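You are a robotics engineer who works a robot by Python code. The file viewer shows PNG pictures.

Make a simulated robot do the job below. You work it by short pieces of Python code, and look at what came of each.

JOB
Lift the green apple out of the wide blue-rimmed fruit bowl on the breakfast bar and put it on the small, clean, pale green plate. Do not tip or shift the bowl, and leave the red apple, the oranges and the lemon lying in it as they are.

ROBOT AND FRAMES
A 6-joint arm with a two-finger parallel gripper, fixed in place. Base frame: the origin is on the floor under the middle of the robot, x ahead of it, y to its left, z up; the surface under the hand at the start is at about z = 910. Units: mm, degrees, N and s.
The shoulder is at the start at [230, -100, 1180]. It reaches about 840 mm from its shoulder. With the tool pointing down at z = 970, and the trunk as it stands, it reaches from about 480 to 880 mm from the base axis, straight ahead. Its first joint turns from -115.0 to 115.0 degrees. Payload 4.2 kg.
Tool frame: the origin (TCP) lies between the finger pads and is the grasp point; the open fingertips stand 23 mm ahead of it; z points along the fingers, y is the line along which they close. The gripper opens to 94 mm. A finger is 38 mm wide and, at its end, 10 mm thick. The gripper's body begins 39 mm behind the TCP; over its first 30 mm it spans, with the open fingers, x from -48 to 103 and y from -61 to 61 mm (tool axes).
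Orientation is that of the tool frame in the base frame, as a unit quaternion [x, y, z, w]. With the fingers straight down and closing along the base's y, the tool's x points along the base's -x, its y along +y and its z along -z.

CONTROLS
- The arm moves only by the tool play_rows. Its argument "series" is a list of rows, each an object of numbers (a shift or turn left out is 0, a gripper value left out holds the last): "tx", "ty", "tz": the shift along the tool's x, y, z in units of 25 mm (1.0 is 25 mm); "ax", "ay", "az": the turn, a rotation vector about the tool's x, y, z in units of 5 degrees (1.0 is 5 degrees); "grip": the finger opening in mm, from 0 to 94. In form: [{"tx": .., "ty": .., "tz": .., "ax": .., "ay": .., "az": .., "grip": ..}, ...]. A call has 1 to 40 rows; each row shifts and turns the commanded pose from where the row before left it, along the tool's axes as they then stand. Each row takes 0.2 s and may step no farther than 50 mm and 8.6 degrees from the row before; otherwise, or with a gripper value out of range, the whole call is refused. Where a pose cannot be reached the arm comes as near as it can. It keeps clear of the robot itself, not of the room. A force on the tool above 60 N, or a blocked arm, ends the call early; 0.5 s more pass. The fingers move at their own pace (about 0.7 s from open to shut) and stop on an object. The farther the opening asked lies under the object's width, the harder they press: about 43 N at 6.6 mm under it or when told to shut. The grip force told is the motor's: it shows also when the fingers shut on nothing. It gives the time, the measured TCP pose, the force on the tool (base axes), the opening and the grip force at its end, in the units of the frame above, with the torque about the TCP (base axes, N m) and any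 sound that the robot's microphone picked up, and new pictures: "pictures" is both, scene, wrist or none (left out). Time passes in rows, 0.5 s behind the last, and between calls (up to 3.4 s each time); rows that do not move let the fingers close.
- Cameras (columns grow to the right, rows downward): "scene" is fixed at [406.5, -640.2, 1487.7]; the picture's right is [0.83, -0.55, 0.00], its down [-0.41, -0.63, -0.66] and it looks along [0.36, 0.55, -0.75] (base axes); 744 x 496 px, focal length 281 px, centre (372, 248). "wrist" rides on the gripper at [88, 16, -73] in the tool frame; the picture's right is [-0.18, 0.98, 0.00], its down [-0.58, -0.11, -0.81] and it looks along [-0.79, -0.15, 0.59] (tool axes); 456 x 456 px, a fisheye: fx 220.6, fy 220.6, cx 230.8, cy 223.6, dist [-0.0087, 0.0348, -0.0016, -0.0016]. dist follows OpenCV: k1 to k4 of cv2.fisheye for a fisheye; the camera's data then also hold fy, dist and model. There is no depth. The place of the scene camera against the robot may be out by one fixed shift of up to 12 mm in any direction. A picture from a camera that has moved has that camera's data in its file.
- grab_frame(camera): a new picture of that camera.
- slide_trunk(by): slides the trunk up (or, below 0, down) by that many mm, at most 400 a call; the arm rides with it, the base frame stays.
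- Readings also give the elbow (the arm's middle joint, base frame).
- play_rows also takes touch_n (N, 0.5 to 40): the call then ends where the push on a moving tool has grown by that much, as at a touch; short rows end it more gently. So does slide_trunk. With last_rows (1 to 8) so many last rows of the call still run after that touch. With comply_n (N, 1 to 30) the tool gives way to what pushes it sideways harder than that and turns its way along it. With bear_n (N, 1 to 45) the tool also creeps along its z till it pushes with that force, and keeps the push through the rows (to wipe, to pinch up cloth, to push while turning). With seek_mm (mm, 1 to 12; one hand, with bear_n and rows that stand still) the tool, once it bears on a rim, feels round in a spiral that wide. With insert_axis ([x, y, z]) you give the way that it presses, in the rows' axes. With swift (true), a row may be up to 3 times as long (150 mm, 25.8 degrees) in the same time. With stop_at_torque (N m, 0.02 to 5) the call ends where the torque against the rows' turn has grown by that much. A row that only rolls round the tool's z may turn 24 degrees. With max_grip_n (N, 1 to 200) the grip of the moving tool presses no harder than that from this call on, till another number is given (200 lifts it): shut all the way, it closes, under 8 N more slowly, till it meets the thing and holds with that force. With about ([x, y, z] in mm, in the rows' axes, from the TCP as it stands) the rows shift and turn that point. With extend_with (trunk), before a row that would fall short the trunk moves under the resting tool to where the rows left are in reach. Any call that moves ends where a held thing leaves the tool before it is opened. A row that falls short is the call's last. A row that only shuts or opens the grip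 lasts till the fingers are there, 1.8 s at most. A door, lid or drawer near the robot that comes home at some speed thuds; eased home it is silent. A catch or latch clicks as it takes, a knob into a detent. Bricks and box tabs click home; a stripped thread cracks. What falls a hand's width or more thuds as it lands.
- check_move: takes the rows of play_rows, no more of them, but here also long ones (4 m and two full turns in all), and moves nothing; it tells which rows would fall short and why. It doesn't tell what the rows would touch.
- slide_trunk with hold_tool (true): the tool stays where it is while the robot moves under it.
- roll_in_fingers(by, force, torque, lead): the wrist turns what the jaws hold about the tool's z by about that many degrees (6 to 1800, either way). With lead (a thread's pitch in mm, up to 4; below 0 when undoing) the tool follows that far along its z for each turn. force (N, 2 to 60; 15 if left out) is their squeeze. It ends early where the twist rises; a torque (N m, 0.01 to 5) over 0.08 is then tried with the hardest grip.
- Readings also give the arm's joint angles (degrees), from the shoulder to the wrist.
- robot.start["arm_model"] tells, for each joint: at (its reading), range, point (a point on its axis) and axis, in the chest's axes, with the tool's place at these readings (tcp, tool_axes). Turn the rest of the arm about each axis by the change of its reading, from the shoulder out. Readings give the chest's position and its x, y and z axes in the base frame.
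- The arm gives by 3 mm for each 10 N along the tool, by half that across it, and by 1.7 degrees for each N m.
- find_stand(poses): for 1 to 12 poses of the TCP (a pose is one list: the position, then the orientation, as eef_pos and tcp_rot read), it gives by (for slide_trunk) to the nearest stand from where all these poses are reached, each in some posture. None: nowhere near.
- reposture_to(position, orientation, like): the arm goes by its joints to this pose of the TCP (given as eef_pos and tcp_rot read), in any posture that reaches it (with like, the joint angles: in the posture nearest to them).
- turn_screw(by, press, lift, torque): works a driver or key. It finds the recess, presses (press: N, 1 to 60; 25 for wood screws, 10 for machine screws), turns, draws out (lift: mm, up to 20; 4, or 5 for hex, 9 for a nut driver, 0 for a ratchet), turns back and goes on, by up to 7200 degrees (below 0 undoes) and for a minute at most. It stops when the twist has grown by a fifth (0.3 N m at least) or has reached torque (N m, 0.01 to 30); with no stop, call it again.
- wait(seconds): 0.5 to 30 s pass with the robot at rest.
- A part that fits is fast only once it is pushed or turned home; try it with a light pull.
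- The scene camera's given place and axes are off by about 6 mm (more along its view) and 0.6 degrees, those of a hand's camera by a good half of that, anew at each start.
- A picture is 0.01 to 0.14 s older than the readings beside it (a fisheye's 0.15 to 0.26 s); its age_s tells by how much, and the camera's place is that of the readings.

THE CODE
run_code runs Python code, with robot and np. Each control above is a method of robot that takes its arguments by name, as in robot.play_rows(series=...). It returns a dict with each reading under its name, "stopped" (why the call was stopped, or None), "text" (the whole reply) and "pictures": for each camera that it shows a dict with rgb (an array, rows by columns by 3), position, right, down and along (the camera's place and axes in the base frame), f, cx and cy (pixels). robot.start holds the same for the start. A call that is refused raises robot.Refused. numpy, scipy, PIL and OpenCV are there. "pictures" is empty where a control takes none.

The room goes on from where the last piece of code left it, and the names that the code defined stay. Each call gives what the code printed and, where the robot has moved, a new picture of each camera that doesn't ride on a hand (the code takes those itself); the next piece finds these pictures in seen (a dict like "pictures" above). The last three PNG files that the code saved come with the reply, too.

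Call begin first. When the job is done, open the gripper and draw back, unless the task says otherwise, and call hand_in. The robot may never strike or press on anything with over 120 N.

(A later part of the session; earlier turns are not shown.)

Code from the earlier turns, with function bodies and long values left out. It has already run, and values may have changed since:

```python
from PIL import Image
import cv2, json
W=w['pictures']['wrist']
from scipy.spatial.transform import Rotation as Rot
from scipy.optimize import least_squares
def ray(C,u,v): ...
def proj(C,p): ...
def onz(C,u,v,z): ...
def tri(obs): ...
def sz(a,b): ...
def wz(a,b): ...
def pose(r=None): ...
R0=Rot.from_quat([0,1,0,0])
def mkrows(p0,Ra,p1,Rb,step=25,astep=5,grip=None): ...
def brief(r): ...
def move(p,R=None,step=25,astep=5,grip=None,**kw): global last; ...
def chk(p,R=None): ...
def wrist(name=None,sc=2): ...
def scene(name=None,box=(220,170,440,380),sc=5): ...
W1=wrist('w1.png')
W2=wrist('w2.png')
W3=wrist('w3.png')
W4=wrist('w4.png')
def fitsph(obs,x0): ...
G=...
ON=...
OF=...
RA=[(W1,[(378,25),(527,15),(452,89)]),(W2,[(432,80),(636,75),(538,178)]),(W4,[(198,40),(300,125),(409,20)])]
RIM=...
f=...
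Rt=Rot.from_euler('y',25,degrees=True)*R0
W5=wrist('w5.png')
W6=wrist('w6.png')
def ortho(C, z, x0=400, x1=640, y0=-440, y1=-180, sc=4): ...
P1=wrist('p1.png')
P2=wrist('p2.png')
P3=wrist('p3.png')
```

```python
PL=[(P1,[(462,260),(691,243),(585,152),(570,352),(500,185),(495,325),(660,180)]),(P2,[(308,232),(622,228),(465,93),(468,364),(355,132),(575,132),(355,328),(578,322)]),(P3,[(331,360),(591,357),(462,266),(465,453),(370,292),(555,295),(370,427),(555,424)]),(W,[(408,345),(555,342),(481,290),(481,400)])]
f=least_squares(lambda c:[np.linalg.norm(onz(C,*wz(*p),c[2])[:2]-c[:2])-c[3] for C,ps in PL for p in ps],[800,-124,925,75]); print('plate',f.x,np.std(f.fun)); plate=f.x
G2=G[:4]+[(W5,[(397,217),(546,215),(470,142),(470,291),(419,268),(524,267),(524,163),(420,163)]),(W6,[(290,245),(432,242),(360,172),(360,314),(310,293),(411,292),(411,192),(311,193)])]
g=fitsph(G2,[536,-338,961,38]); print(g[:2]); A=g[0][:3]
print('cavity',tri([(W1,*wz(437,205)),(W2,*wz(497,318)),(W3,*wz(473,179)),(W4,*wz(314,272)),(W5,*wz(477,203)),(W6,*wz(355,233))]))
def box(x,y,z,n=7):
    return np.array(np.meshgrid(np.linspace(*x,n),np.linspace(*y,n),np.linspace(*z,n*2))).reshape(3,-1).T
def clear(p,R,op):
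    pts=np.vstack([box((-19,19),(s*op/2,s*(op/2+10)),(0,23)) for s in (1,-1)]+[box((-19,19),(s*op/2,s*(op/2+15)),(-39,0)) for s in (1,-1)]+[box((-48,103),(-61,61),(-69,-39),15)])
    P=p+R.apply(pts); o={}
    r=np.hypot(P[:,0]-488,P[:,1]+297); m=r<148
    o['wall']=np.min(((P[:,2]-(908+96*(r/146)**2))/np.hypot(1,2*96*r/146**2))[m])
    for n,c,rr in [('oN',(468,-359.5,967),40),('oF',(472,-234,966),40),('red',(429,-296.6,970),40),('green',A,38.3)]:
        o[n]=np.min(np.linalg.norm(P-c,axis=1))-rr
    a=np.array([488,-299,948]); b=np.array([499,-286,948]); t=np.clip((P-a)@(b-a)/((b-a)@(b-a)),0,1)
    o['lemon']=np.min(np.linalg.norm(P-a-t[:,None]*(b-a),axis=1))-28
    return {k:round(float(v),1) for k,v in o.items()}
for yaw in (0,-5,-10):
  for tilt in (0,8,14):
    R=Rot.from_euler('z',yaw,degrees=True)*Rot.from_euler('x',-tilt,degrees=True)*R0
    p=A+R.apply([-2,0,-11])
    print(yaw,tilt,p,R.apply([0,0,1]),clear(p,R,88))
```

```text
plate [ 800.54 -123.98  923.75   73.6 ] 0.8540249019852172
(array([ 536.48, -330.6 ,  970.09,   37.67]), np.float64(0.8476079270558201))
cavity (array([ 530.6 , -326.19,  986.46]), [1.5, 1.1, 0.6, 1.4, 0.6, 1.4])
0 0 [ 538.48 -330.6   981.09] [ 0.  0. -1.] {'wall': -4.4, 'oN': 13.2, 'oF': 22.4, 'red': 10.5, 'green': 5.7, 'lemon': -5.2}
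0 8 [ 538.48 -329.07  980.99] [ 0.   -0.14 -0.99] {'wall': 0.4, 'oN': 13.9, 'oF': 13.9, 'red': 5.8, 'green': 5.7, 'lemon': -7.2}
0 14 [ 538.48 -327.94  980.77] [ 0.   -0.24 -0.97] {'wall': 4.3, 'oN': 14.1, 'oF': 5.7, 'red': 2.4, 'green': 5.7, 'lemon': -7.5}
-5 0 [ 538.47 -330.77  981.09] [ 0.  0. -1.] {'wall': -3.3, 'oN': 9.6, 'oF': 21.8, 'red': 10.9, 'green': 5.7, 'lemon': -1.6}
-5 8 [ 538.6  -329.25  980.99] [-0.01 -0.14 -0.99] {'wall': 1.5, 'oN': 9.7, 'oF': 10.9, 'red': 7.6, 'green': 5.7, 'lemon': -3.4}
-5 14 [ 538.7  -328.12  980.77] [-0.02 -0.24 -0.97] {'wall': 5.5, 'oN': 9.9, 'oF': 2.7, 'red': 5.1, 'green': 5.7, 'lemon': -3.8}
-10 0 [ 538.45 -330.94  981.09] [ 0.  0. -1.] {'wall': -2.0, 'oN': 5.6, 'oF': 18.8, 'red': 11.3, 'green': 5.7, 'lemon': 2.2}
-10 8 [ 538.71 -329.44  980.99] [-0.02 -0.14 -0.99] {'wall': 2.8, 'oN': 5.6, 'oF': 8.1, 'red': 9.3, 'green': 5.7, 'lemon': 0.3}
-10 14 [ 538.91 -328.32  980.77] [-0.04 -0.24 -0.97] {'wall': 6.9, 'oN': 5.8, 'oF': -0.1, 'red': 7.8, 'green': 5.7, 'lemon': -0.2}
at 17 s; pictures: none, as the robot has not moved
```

```python
tiles=[]
for C in (W2,W3,W4,W5,W6,W):
    tiles.append(ortho(C,948,440,560,-350,-240,4))
Image.fromarray(np.vstack([np.hstack(tiles[:3]),np.hstack(tiles[3:])])).save('lem.png')
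for C in (W2,W3,W4,W5,W6,W): print(C['position'])
```

```text
[ 402.3 -319.9 1156.9]
[ 473.1 -318.9 1157.4]
[ 444.7 -240.8 1157.6]
[ 541.9 -317.6 1202.9]
[ 540.4 -257.2 1201.6]
[ 506.9  -88.7 1260.4]
at 17 s; pictures: lem.png
```

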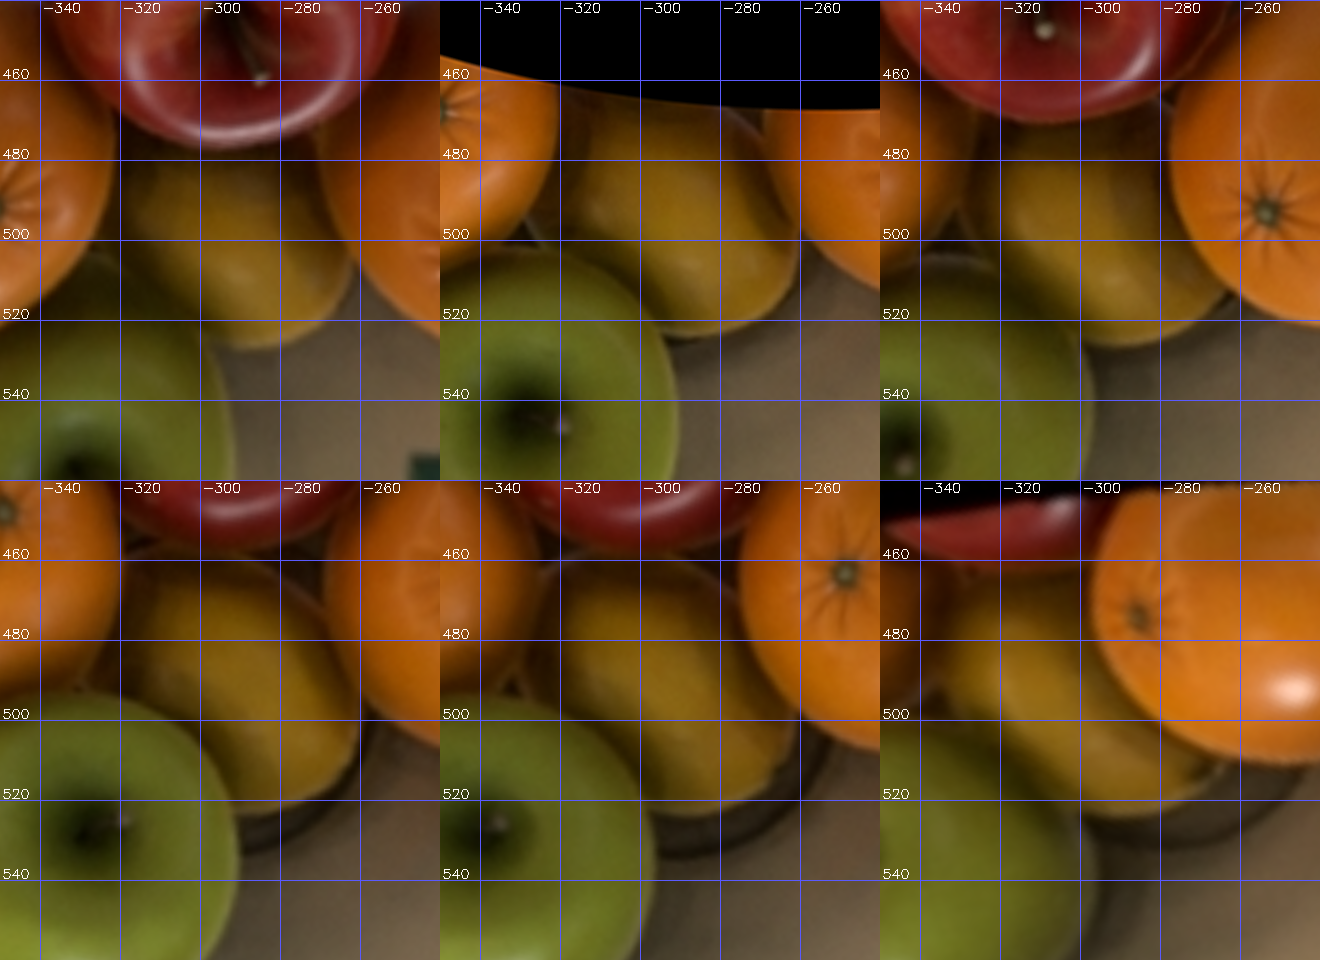

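```python
A=np.array([536.7,-330.8,969.])
def clear(p,R,op):
    pts=np.vstack([box((-19,19),(s*op/2,s*(op/2+10)),(0,23),5) for s in (1,-1)]+[box((-19,19),(s*op/2,s*(op/2+15)),(-39,0),5) for s in (1,-1)]+[box((-48,103),(-61,61),(-69,-39),13)])
    P=p+R.apply(pts); o={}
    r=np.hypot(P[:,0]-488,P[:,1]+297); m=(r<148)&(P[:,2]<1020)
    o['wall']=np.min((160-np.hypot(r,P[:,2]-1072))[m])
    for n,c,rr in [('oN',(468,-359.5,967),39.5),('oF',(472,-234,966),39.5),('red',(429,-296.6,970),40),('green',A,38.3)]:
        o[n]=np.min(np.linalg.norm(P-c,axis=1))-rr
    a=np.array([486,-302,947]); b=np.array([497,-288,947]); t=np.clip((P-a)@(b-a)/((b-a)@(b-a)),0,1)
    o['lemon']=np.min(np.linalg.norm(P-a-t[:,None]*(b-a),axis=1))-27
    return {k:round(float(v),1) for k,v in o.items()}
res=[]
for yaw in (-4,-7,-10,-13):
  for tilt in (4,8,12):
   for ty in (-5,0,5):
    for dx in (0,2,4):
      R=Rot.from_euler('z',yaw,degrees=True)*Rot.from_euler('x',-tilt,degrees=True)*Rot.from_euler('y',ty,degrees=True)*R0
      p=A+R.apply([-dx,0,-11]); c=clear(p,R,90)
      res.append((min(v for k,v in c.items() if k!='green'),yaw,tilt,ty,dx,c))
res.sort(key=lambda r:-r[0])
for r in res[:12]: print(r)
Rg=Rot.from_euler('z',-9,degrees=True)*Rot.from_euler('x',-10,degrees=True)*R0
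pg=A+Rg.apply([-3,0,-11]); print(pg,clear(pg,Rg,90))
ax=np.array([530.6,-326.2,986.5])-np.array([536.5,-330.6,969]); ax/=np.linalg.norm(ax); print(ax,Rg.inv().apply(ax))
Rup=Rot.align_vectors([[0,0,1]],[ax])[0]; Rp=Rup*Rg; print(Rp.as_matrix())
print(robot.find_stand(poses=[list(pg)+list(Rg.as_quat()),[803,-124,960]+list(Rp.as_quat()),[803,-124,1070]+list(Rp.as_quat())])['text'])
```

```text
(6.1, -13, 8, 0, 4, {'wall': 6.1, 'oN': 6.1, 'oF': 6.3, 'red': 9.7, 'green': 6.9, 'lemon': 8.0})
(5.2, -10, 8, 0, 4, {'wall': 5.2, 'oN': 8.5, 'oF': 8.0, 'red': 8.9, 'green': 6.9, 'lemon': 5.7})
(5.1, -13, 8, 5, 4, {'wall': 5.1, 'oN': 5.1, 'oF': 13.1, 'red': 19.1, 'green': 6.9, 'lemon': 7.3})
(5.1, -13, 12, 5, 4, {'wall': 7.8, 'oN': 5.1, 'oF': 7.7, 'red': 18.5, 'green': 6.9, 'lemon': 6.6})
(4.3, -10, 8, 5, 4, {'wall': 4.3, 'oN': 7.6, 'oF': 14.2, 'red': 18.3, 'green': 6.9, 'lemon': 5.0})
(4.3, -10, 12, 5, 4, {'wall': 6.9, 'oN': 7.6, 'oF': 8.6, 'red': 17.3, 'green': 6.9, 'lemon': 4.3})
(4.1, -13, 8, 0, 2, {'wall': 7.1, 'oN': 4.1, 'oF': 6.4, 'red': 9.2, 'green': 6.8, 'lemon': 6.1})
(4.0, -13, 4, 0, 2, {'wall': 4.5, 'oN': 4.0, 'oF': 11.6, 'red': 9.8, 'green': 6.8, 'lemon': 7.0})
(3.7, -10, 4, 0, 2, {'wall': 3.7, 'oN': 6.5, 'oF': 13.2, 'red': 9.4, 'green': 6.8, 'lemon': 4.6})
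(3.7, -10, 8, 0, 2, {'wall': 6.2, 'oN': 6.5, 'oF': 7.8, 'red': 8.4, 'green': 6.8, 'lemon': 3.7})
(3.5, -13, 4, 0, 4, {'wall': 3.5, 'oN': 6.0, 'oF': 11.5, 'red': 10.3, 'green': 6.9, 'lemon': 8.8})
(3.4, -13, 4, 5, 2, {'wall': 3.7, 'oN': 3.4, 'oF': 18.6, 'red': 19.3, 'green': 6.8, 'lemon': 6.5})
[ 539.96 -329.38  979.83] {'wall': 6.7, 'oN': 8.4, 'oF': 5.6, 'red': 7.7, 'green': 6.8, 'lemon': 3.6}
[-0.31  0.23  0.92] [ 0.34  0.02 -0.94]
[[-0.93  0.13 -0.34]
 [ 0.12  0.99  0.06]
 [ 0.34  0.02 -0.94]]
by: None
at 17 s; pictures: scene
```

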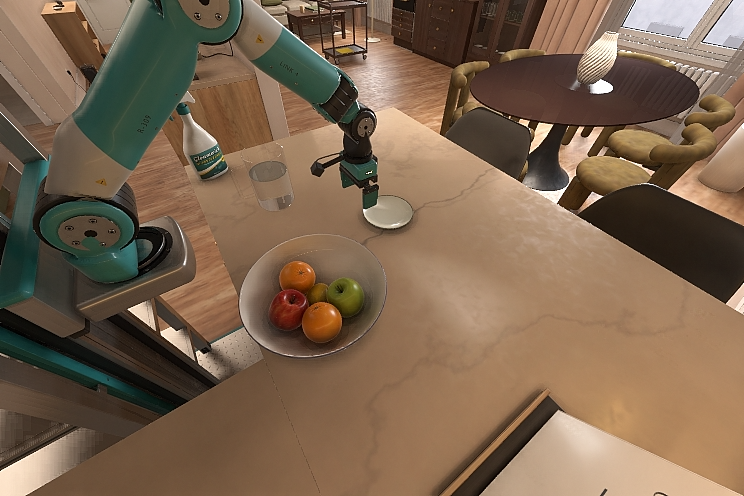

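```python
Rg=Rot.from_euler('z',-11,degrees=True)*Rot.from_euler('x',-9,degrees=True)*R0
pg=A+Rg.apply([-3.5,0,-11]); print(pg,clear(pg,Rg,90))
Rp=Rup*Rg
F=lambda p,R:[float(v) for v in list(p)+list(R.as_quat())]
for p,R in [(pg,Rg),(pg+[0,0,100],Rg),([803,-124,960],Rp),([803,-124,1070],Rp),([803,-124,960],R0)]:
    print(p,robot.find_stand(poses=[F(p,R)])['text']); chk(p,R)
```

```text
[ 540.46 -329.78  979.86] {'wall': 6.4, 'oN': 7.2, 'oF': 6.0, 'red': 8.7, 'green': 6.8, 'lemon': 5.8}
[ 540.46 -329.78  979.86] by: 0.0
every row is in reach
[ 540.46 -329.78 1079.86] by: 0.0
every row is in reach
[803, -124, 960] by: None
every row is in reach
[803, -124, 1070] by: None
would fall short: row 5 (row 5: the arm can't take that pose from this posture; short by 10.0 mm and 2.0 degrees; another posture of the arm reaches the last pose; with extend_with the robot looks for a place from which the rows are in reach)
[803, -124, 960] by: 0.0
every row is in reach
at 17 s; pictures: scene
```

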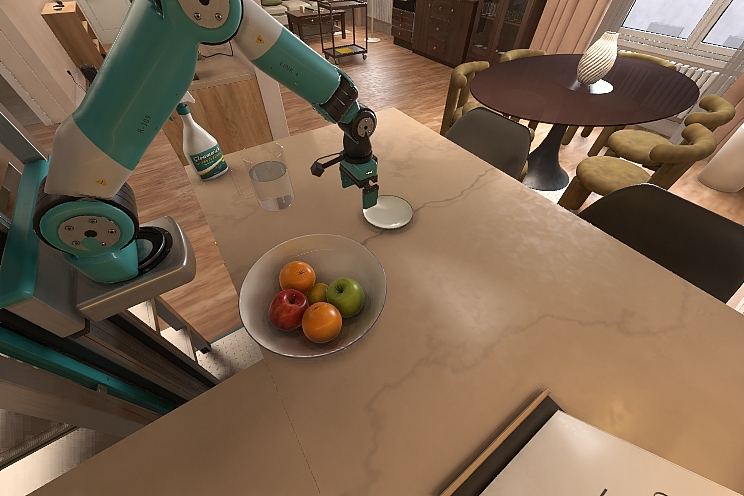

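```python
move([700,-140,1090],R0)
zt=Rg.apply([0,0,1])
move(pg-100*zt,Rg,grip=90)
move(pg-65*zt,Rg,step=10)
last=robot.wait(seconds=0.7); brief(last)
print('err',pose()[1].inv().apply(pg-65*zt-pose()[0]),np.degrees((pose()[1].inv()*Rg).as_rotvec()))
def circ(C,c,r,im,sc,col):
    d=c-C['position']; L=np.linalg.norm(d); d/=L; u=np.cross(d,[0,1,0]); u/=np.linalg.norm(u); v=np.cross(d,u)
    for t in np.linspace(0,2*np.pi,48):
        q=proj(C,c-d*r*r/L+r*np.sqrt(1-r*r/L/L)*(np.cos(t)*u+np.sin(t)*v)); cv2.circle(im,tuple(int(round(a)) for a in (q+.5)*sc),1,col,-1)
def overlay(C,name,c=None):
    im=np.ascontiguousarray(np.array(Image.fromarray(C['rgb']).resize((912,912),Image.LANCZOS)))
    circ(C,A if c is None else c,38,im,2,(255,0,255))
    p,R=pose()
    for s in (1,-1):
        for x in (-19,19):
            q=proj(C,p+R.apply([x,s*last['width']/2,23])); cv2.circle(im,tuple(int(round(a)) for a in (q+.5)*2),3,(255,255,0),-1)
    Image.fromarray(im).save(name)
G1=wrist(); overlay(G1,'g1.png'); scene('s.png');
```

```text
{'stopped': None, 'eef_pos': [699.1, -140.5, 1089.3], 'tcp_rot': [-0.001, 1.0, 0.001, 0.003], 'contact_force': [-0.7, 0.1, 0.3], 'ft_torque': [-0.02, 0.03, 0.01], 'width': 93.8, 'grip_force': 0.1, 'joint angles': [5.1, 32.7, 0.0, 100.8, -0.3, 46.1, -4.9]} []
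{'stopped': None, 'eef_pos': [543.0, -314.7, 1080.6], 'tcp_rot': [0.097, 0.992, -0.077, -0.01], 'contact_force': [-0.2, -0.4, 0.2], 'ft_torque': [-0.03, 0.02, 0.02], 'width': 89.9, 'grip_force': 0.1, 'joint angles': [28.5, 22.3, 0.0, 123.4, 10.1, 31.6, -22.8]} []
{'stopped': None, 'eef_pos': [541.2, -318.8, 1041.4], 'tcp_rot': [0.093, 0.992, -0.079, -0.007], 'contact_force': [-0.1, 0.3, -0.5], 'ft_torque': [0.01, -0.02, 0.01], 'width': 89.9, 'grip_force': 0.0, 'joint angles': [29.2, 27.4, 0.0, 124.6, 9.5, 24.8, -22.7]} []
{'stopped': None, 'eef_pos': [541.2, -318.7, 1041.7], 'tcp_rot': [0.093, 0.992, -0.079, -0.007], 'contact_force': [-0.3, 0.8, 0.9], 'ft_torque': [0.02, 0.0, 0.01], 'width': 89.9, 'grip_force': 0.1, 'joint angles': [29.1, 27.4, 0.0, 124.6, 9.5, 24.8, -22.7]} []
err [-1.39 -1.22 -2.2 ] [-0.1   0.09  0.28]
at 22 s; pictures: scene, g1.png, s.png
```

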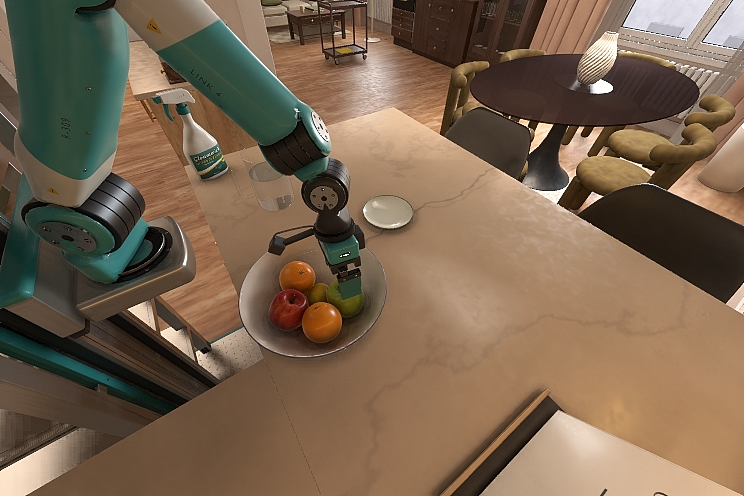

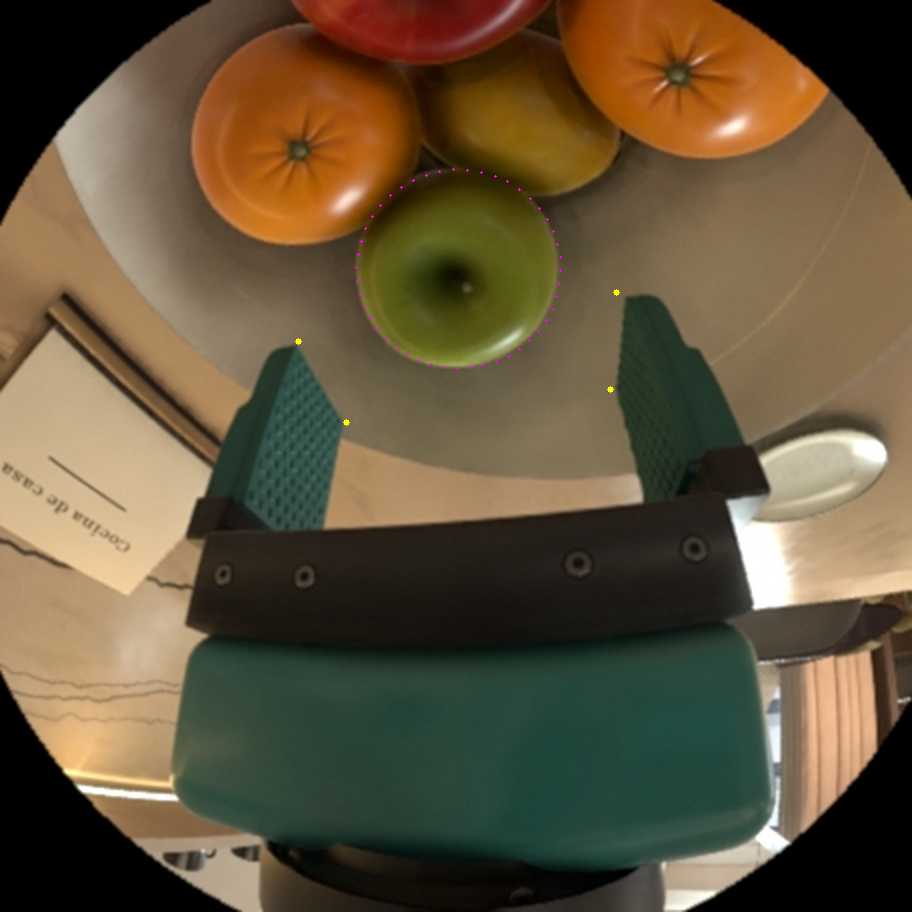

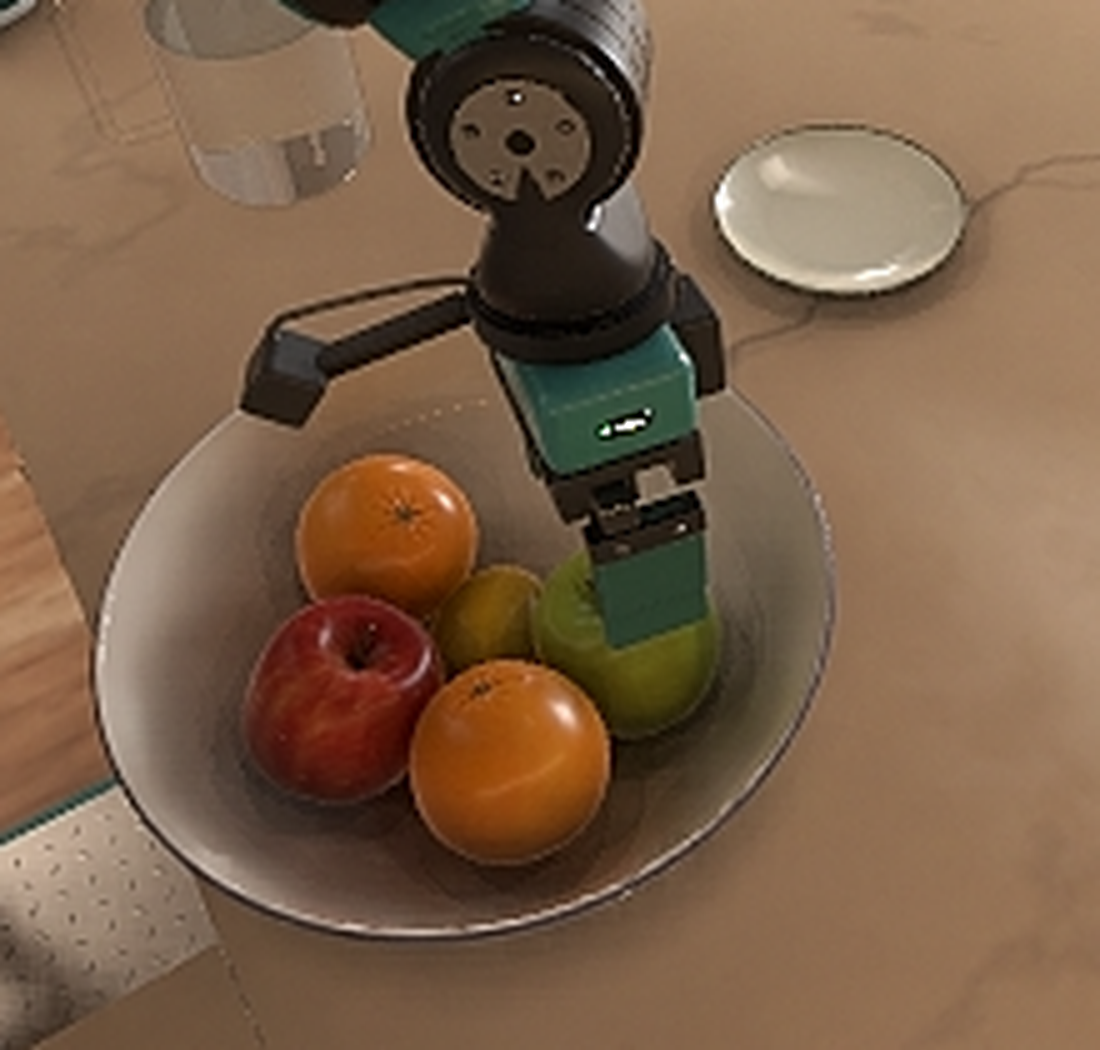

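```python
pg=A+Rg.apply([-3.5,-0.8,-11])
move(pg-25*zt,Rg,step=4,touch_n=3)
last=robot.wait(seconds=0.7); brief(last)
print('err',pose()[1].inv().apply(pg-25*zt-pose()[0]),np.degrees((pose()[1].inv()*Rg).as_rotvec()))
G2_=wrist(); overlay(G2_,'g2.png'); scene('s.png');
```

```text
{'stopped': None, 'eef_pos': [541.4, -327.4, 1005.5], 'tcp_rot': [0.098, 0.992, -0.078, -0.007], 'contact_force': [0.2, 0.4, 0.1], 'ft_torque': [0.02, -0.01, -0.03], 'width': 89.9, 'grip_force': 0.0, 'joint angles': [30.3, 33.2, 0.0, 124.2, 9.1, 19.3, -22.4]} []
{'stopped': None, 'eef_pos': [541.4, -327.3, 1005.6], 'tcp_rot': [0.098, 0.992, -0.078, -0.007], 'contact_force': [-0.3, 1.1, 0.0], 'ft_torque': [0.03, 0.03, 0.0], 'width': 89.9, 'grip_force': 0.2, 'joint angles': [30.3, 33.2, 0.0, 124.2, 9.1, 19.3, -22.4]} []
err [0.45 0.64 0.83] [ 0.02  0.04 -0.29]
at 26 s; pictures: scene, g2.png, s.png
```

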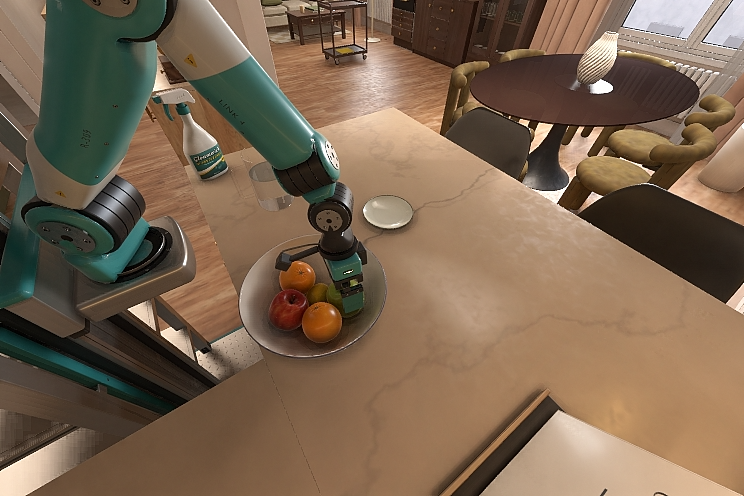

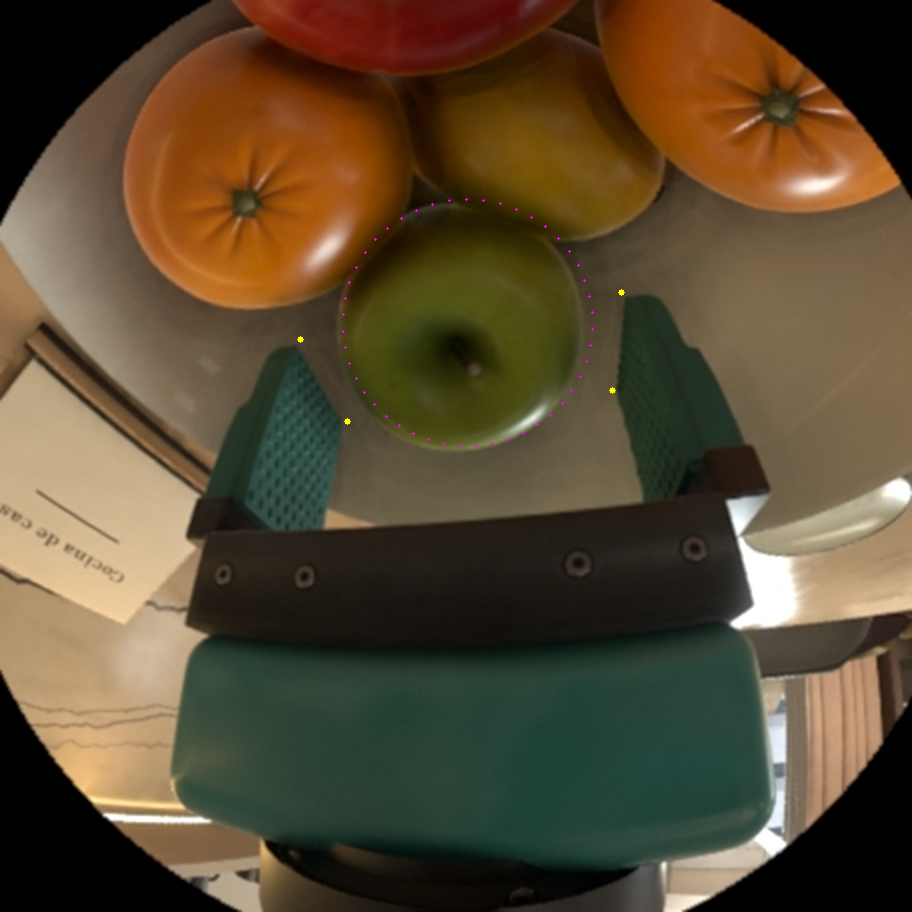

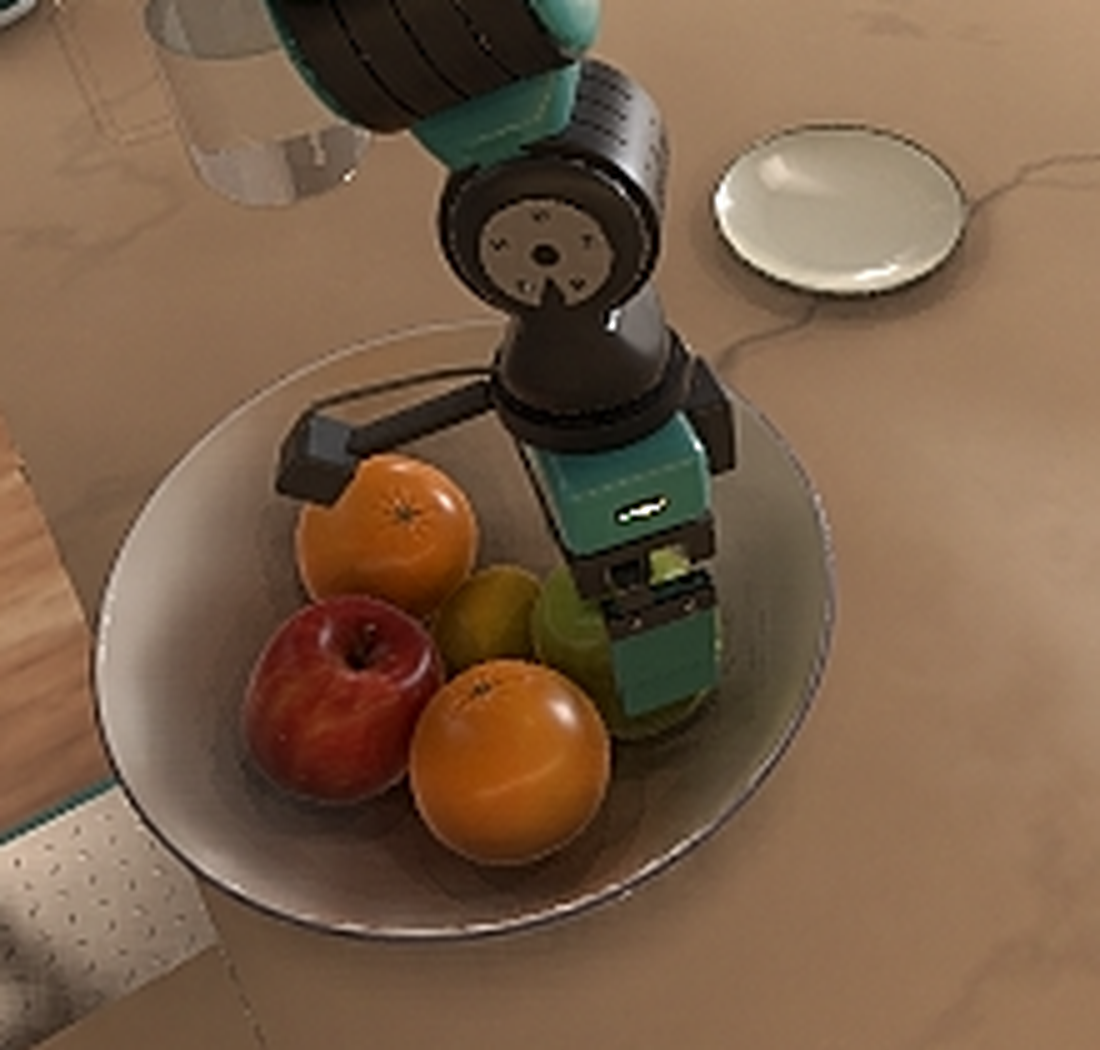

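```python
pg=A+Rg.apply([-3.5,-1.8,-11])
move(pg,Rg,step=2.5,touch_n=2.5)
last=robot.wait(seconds=0.7); brief(last)
print('err',pose()[1].inv().apply(pg-pose()[0]),np.degrees((pose()[1].inv()*Rg).as_rotvec()))
G3=wrist(); overlay(G3,'g3.png'); scene('s.png');
```

```text
{'stopped': None, 'eef_pos': [542.2, -330.7, 980.9], 'tcp_rot': [0.093, 0.992, -0.08, -0.007], 'contact_force': [0.3, 0.8, 0.5], 'ft_torque': [0.03, -0.02, -0.02], 'width': 89.9, 'grip_force': 0.1, 'joint angles': [30.9, 37.2, 0.0, 123.8, 8.9, 15.6, -22.9]} []
{'stopped': None, 'eef_pos': [542.0, -331.1, 981.0], 'tcp_rot': [0.093, 0.992, -0.08, -0.007], 'contact_force': [-0.1, -0.3, -0.4], 'ft_torque': [-0.02, -0.01, 0.02], 'width': 89.9, 'grip_force': 0.0, 'joint angles': [31.0, 37.2, 0.0, 123.8, 8.9, 15.6, -23.0]} []
err [ 1.76 -0.62  0.96] [-0.22  0.1   0.28]
at 29 s; pictures: scene, g3.png, s.png
```

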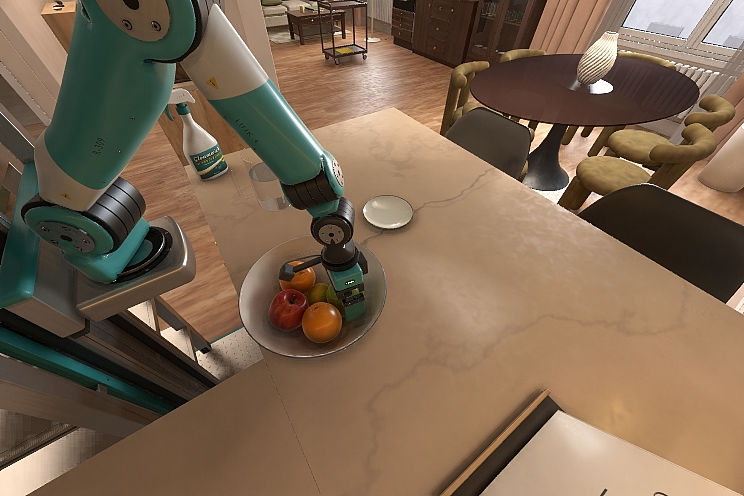

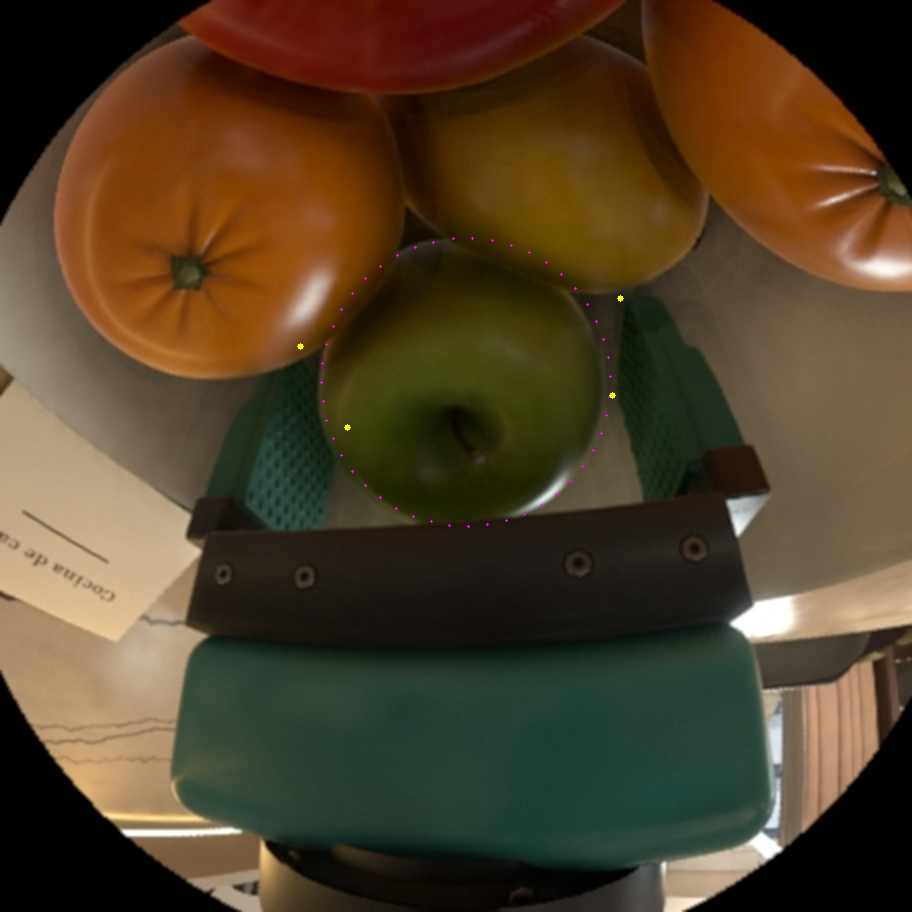

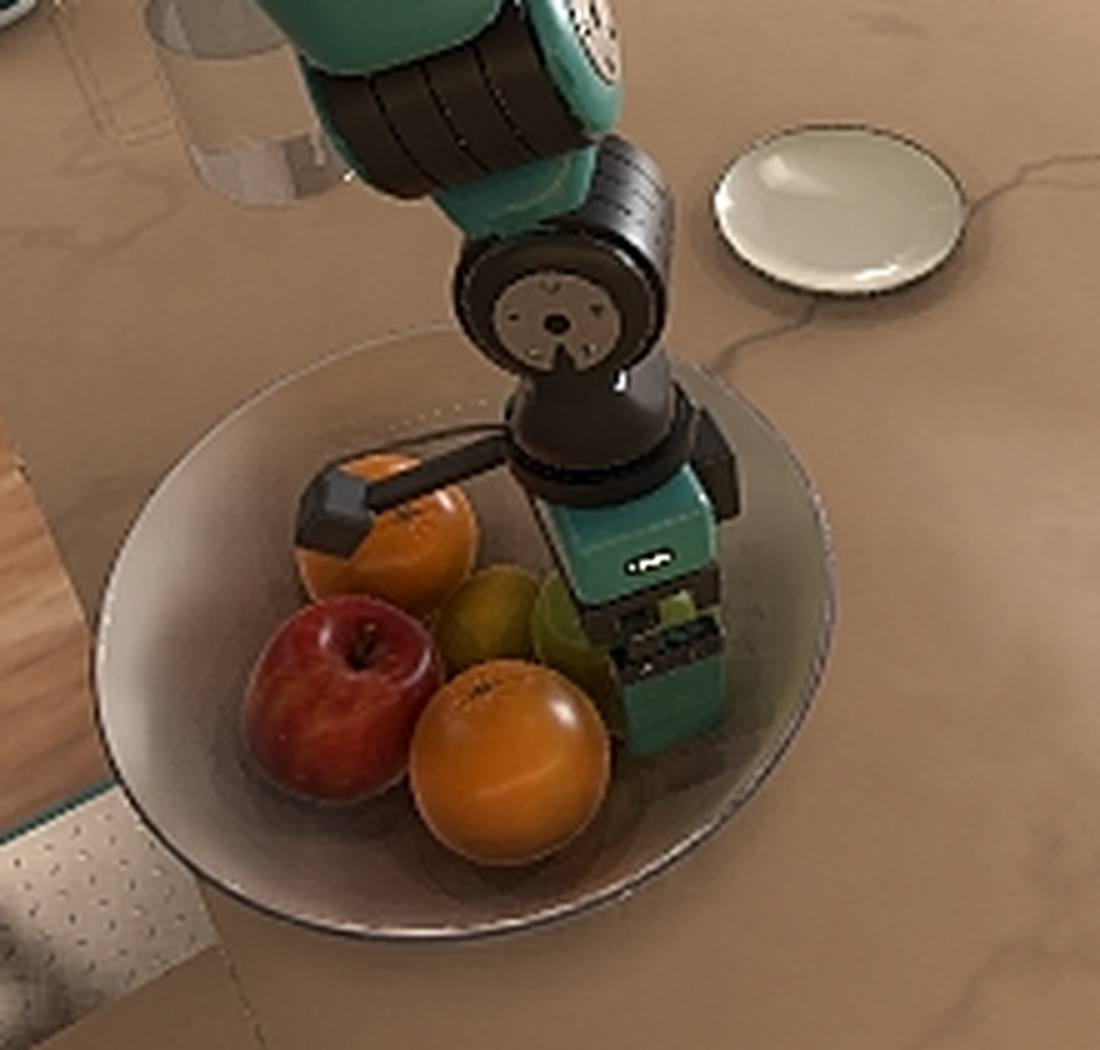

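```python
last=robot.play_rows(series=[dict(tx=0.03,ty=-0.01,tz=0.04)]*2,touch_n=2.5); brief(last)
last=robot.play_rows(series=[dict(grip=82),{},{}],max_grip_n=7); brief(last)
last=robot.play_rows(series=[dict(grip=0),{},{},{}],max_grip_n=7); brief(last)
G4=wrist(); overlay(G4,'g4.png'); scene('s.png');
```

```text
{'stopped': None, 'eef_pos': [539.9, -331.7, 978.9], 'tcp_rot': [0.093, 0.992, -0.08, -0.007], 'contact_force': [0.4, -0.4, 0.2], 'ft_torque': [0.01, 0.03, -0.01], 'width': 89.9, 'grip_force': 0.1, 'joint angles': [31.2, 37.4, 0.0, 124.0, 8.8, 15.2, -23.1]} []
{'stopped': None, 'eef_pos': [540.0, -331.8, 978.4], 'tcp_rot': [0.093, 0.992, -0.08, -0.007], 'contact_force': [0.3, 0.2, 0.5], 'ft_torque': [-0.01, 0.01, 0.0], 'width': 83.0, 'grip_force': 0.0, 'joint angles': [31.2, 37.5, 0.0, 123.9, 8.8, 15.2, -23.1]} []
{'stopped': None, 'eef_pos': [540.2, -332.0, 978.6], 'tcp_rot': [0.093, 0.993, -0.079, -0.007], 'contact_force': [0.4, -0.7, 0.3], 'ft_torque': [-0.01, -0.02, 0.03], 'width': 72.0, 'grip_force': 8.7, 'joint angles': [31.2, 37.5, 0.0, 123.9, 8.8, 15.3, -23.1]} []
at 33 s; pictures: scene, g4.png, s.png
```

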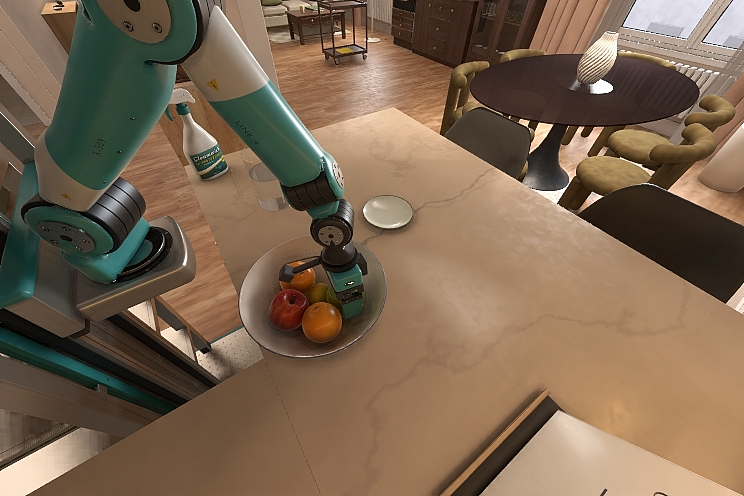

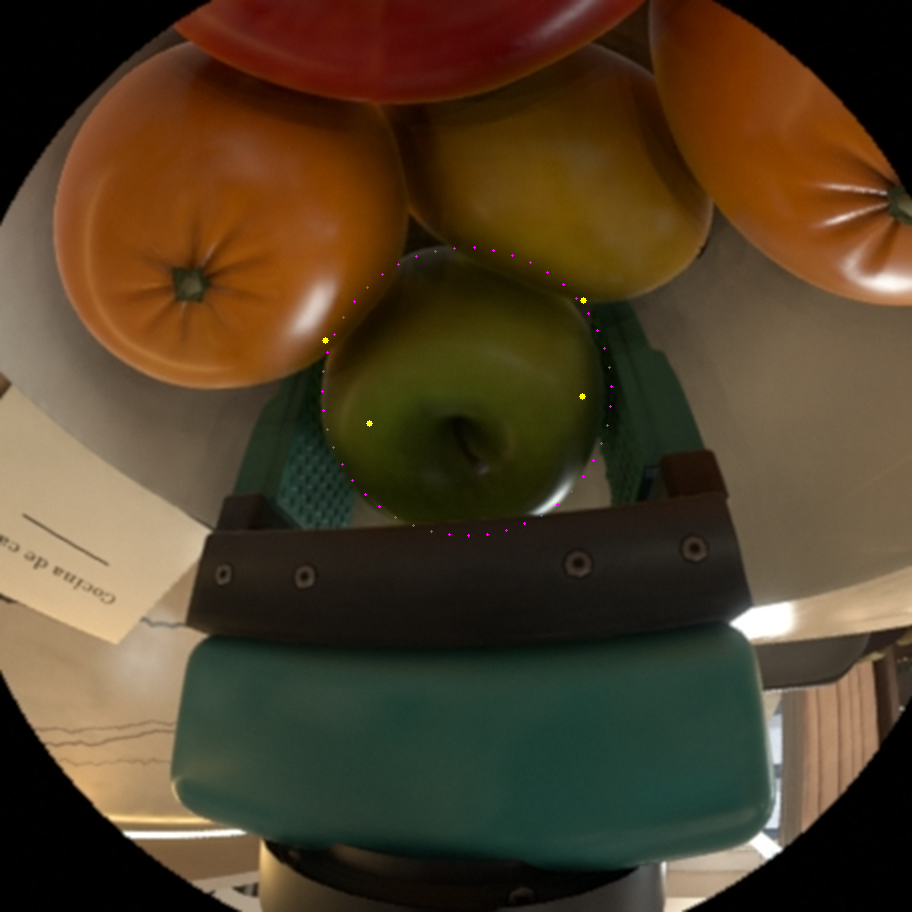

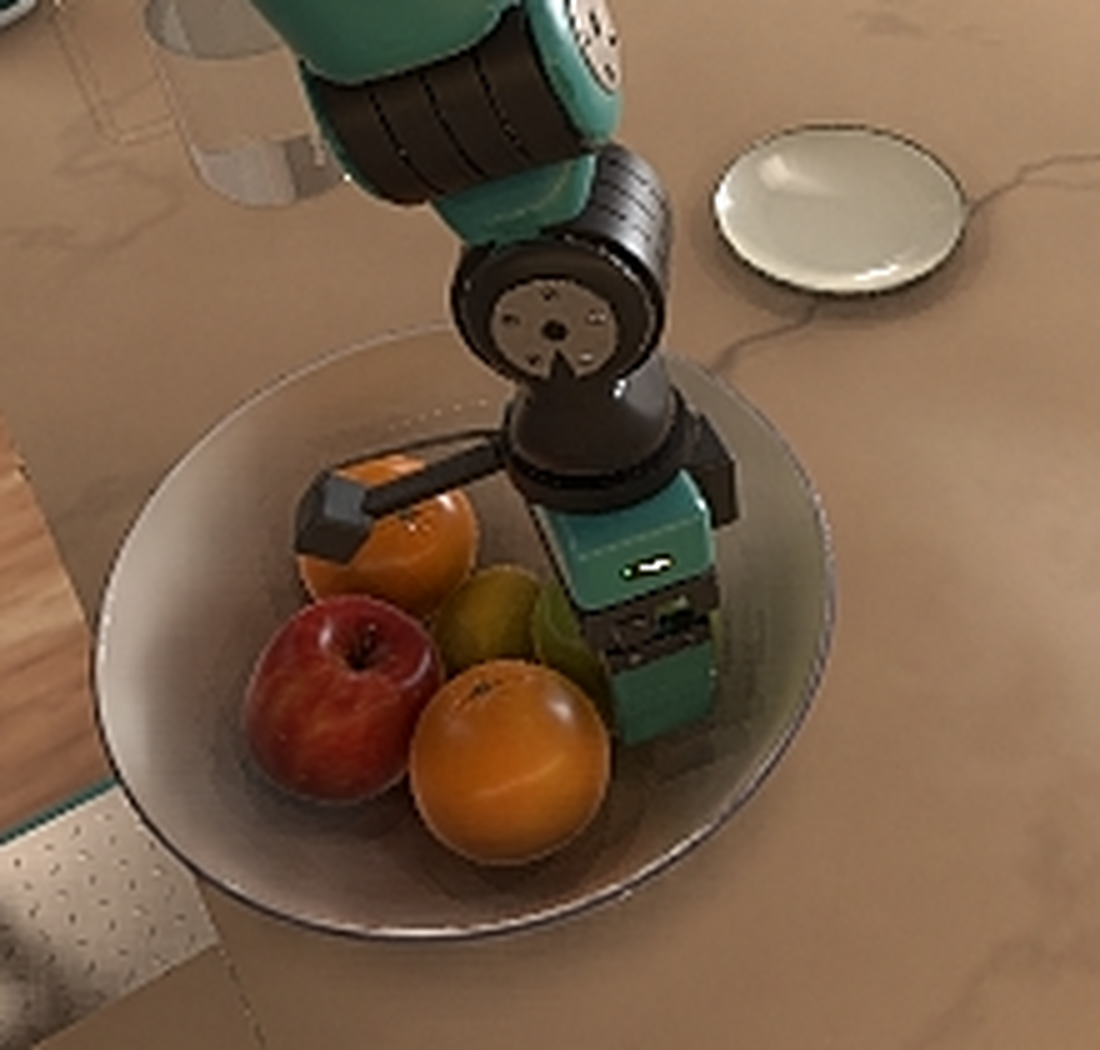

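```python
last=robot.play_rows(series=[dict(grip=0),{},{}],max_grip_n=15); brief(last)
pgrasp,Rgrasp=pose()
move(pgrasp+[4,2,20],step=2)
last=robot.wait(seconds=1); brief(last)
G5=wrist('g5.png'); scene('s.png');
```

```text
{'stopped': None, 'eef_pos': [540.1, -331.9, 978.6], 'tcp_rot': [0.092, 0.993, -0.08, -0.006], 'contact_force': [0.1, 0.4, 0.9], 'ft_torque': [0.01, 0.01, 0.03], 'width': 71.8, 'grip_force': 12.7, 'joint angles': [31.2, 37.4, 0.0, 124.0, 8.8, 15.1, -23.2]} []
{'stopped': None, 'eef_pos': [544.2, -329.3, 999.4], 'tcp_rot': [0.092, 0.993, -0.08, -0.007], 'contact_force': [1.0, -0.2, -1.2], 'ft_torque': [-0.01, 0.01, 0.0], 'width': 71.8, 'grip_force': 12.6, 'joint angles': [30.4, 34.5, 0.0, 123.7, 9.0, 18.4, -22.9]} []
{'stopped': None, 'eef_pos': [544.2, -329.2, 999.4], 'tcp_rot': [0.092, 0.993, -0.08, -0.007], 'contact_force': [0.2, -0.8, -2.1], 'ft_torque': [0.01, 0.03, -0.02], 'width': 71.8, 'grip_force': 12.2, 'joint angles': [30.4, 34.5, 0.0, 123.7, 9.0, 18.4, -22.9]} []
at 37 s; pictures: scene, g5.png, s.png
```

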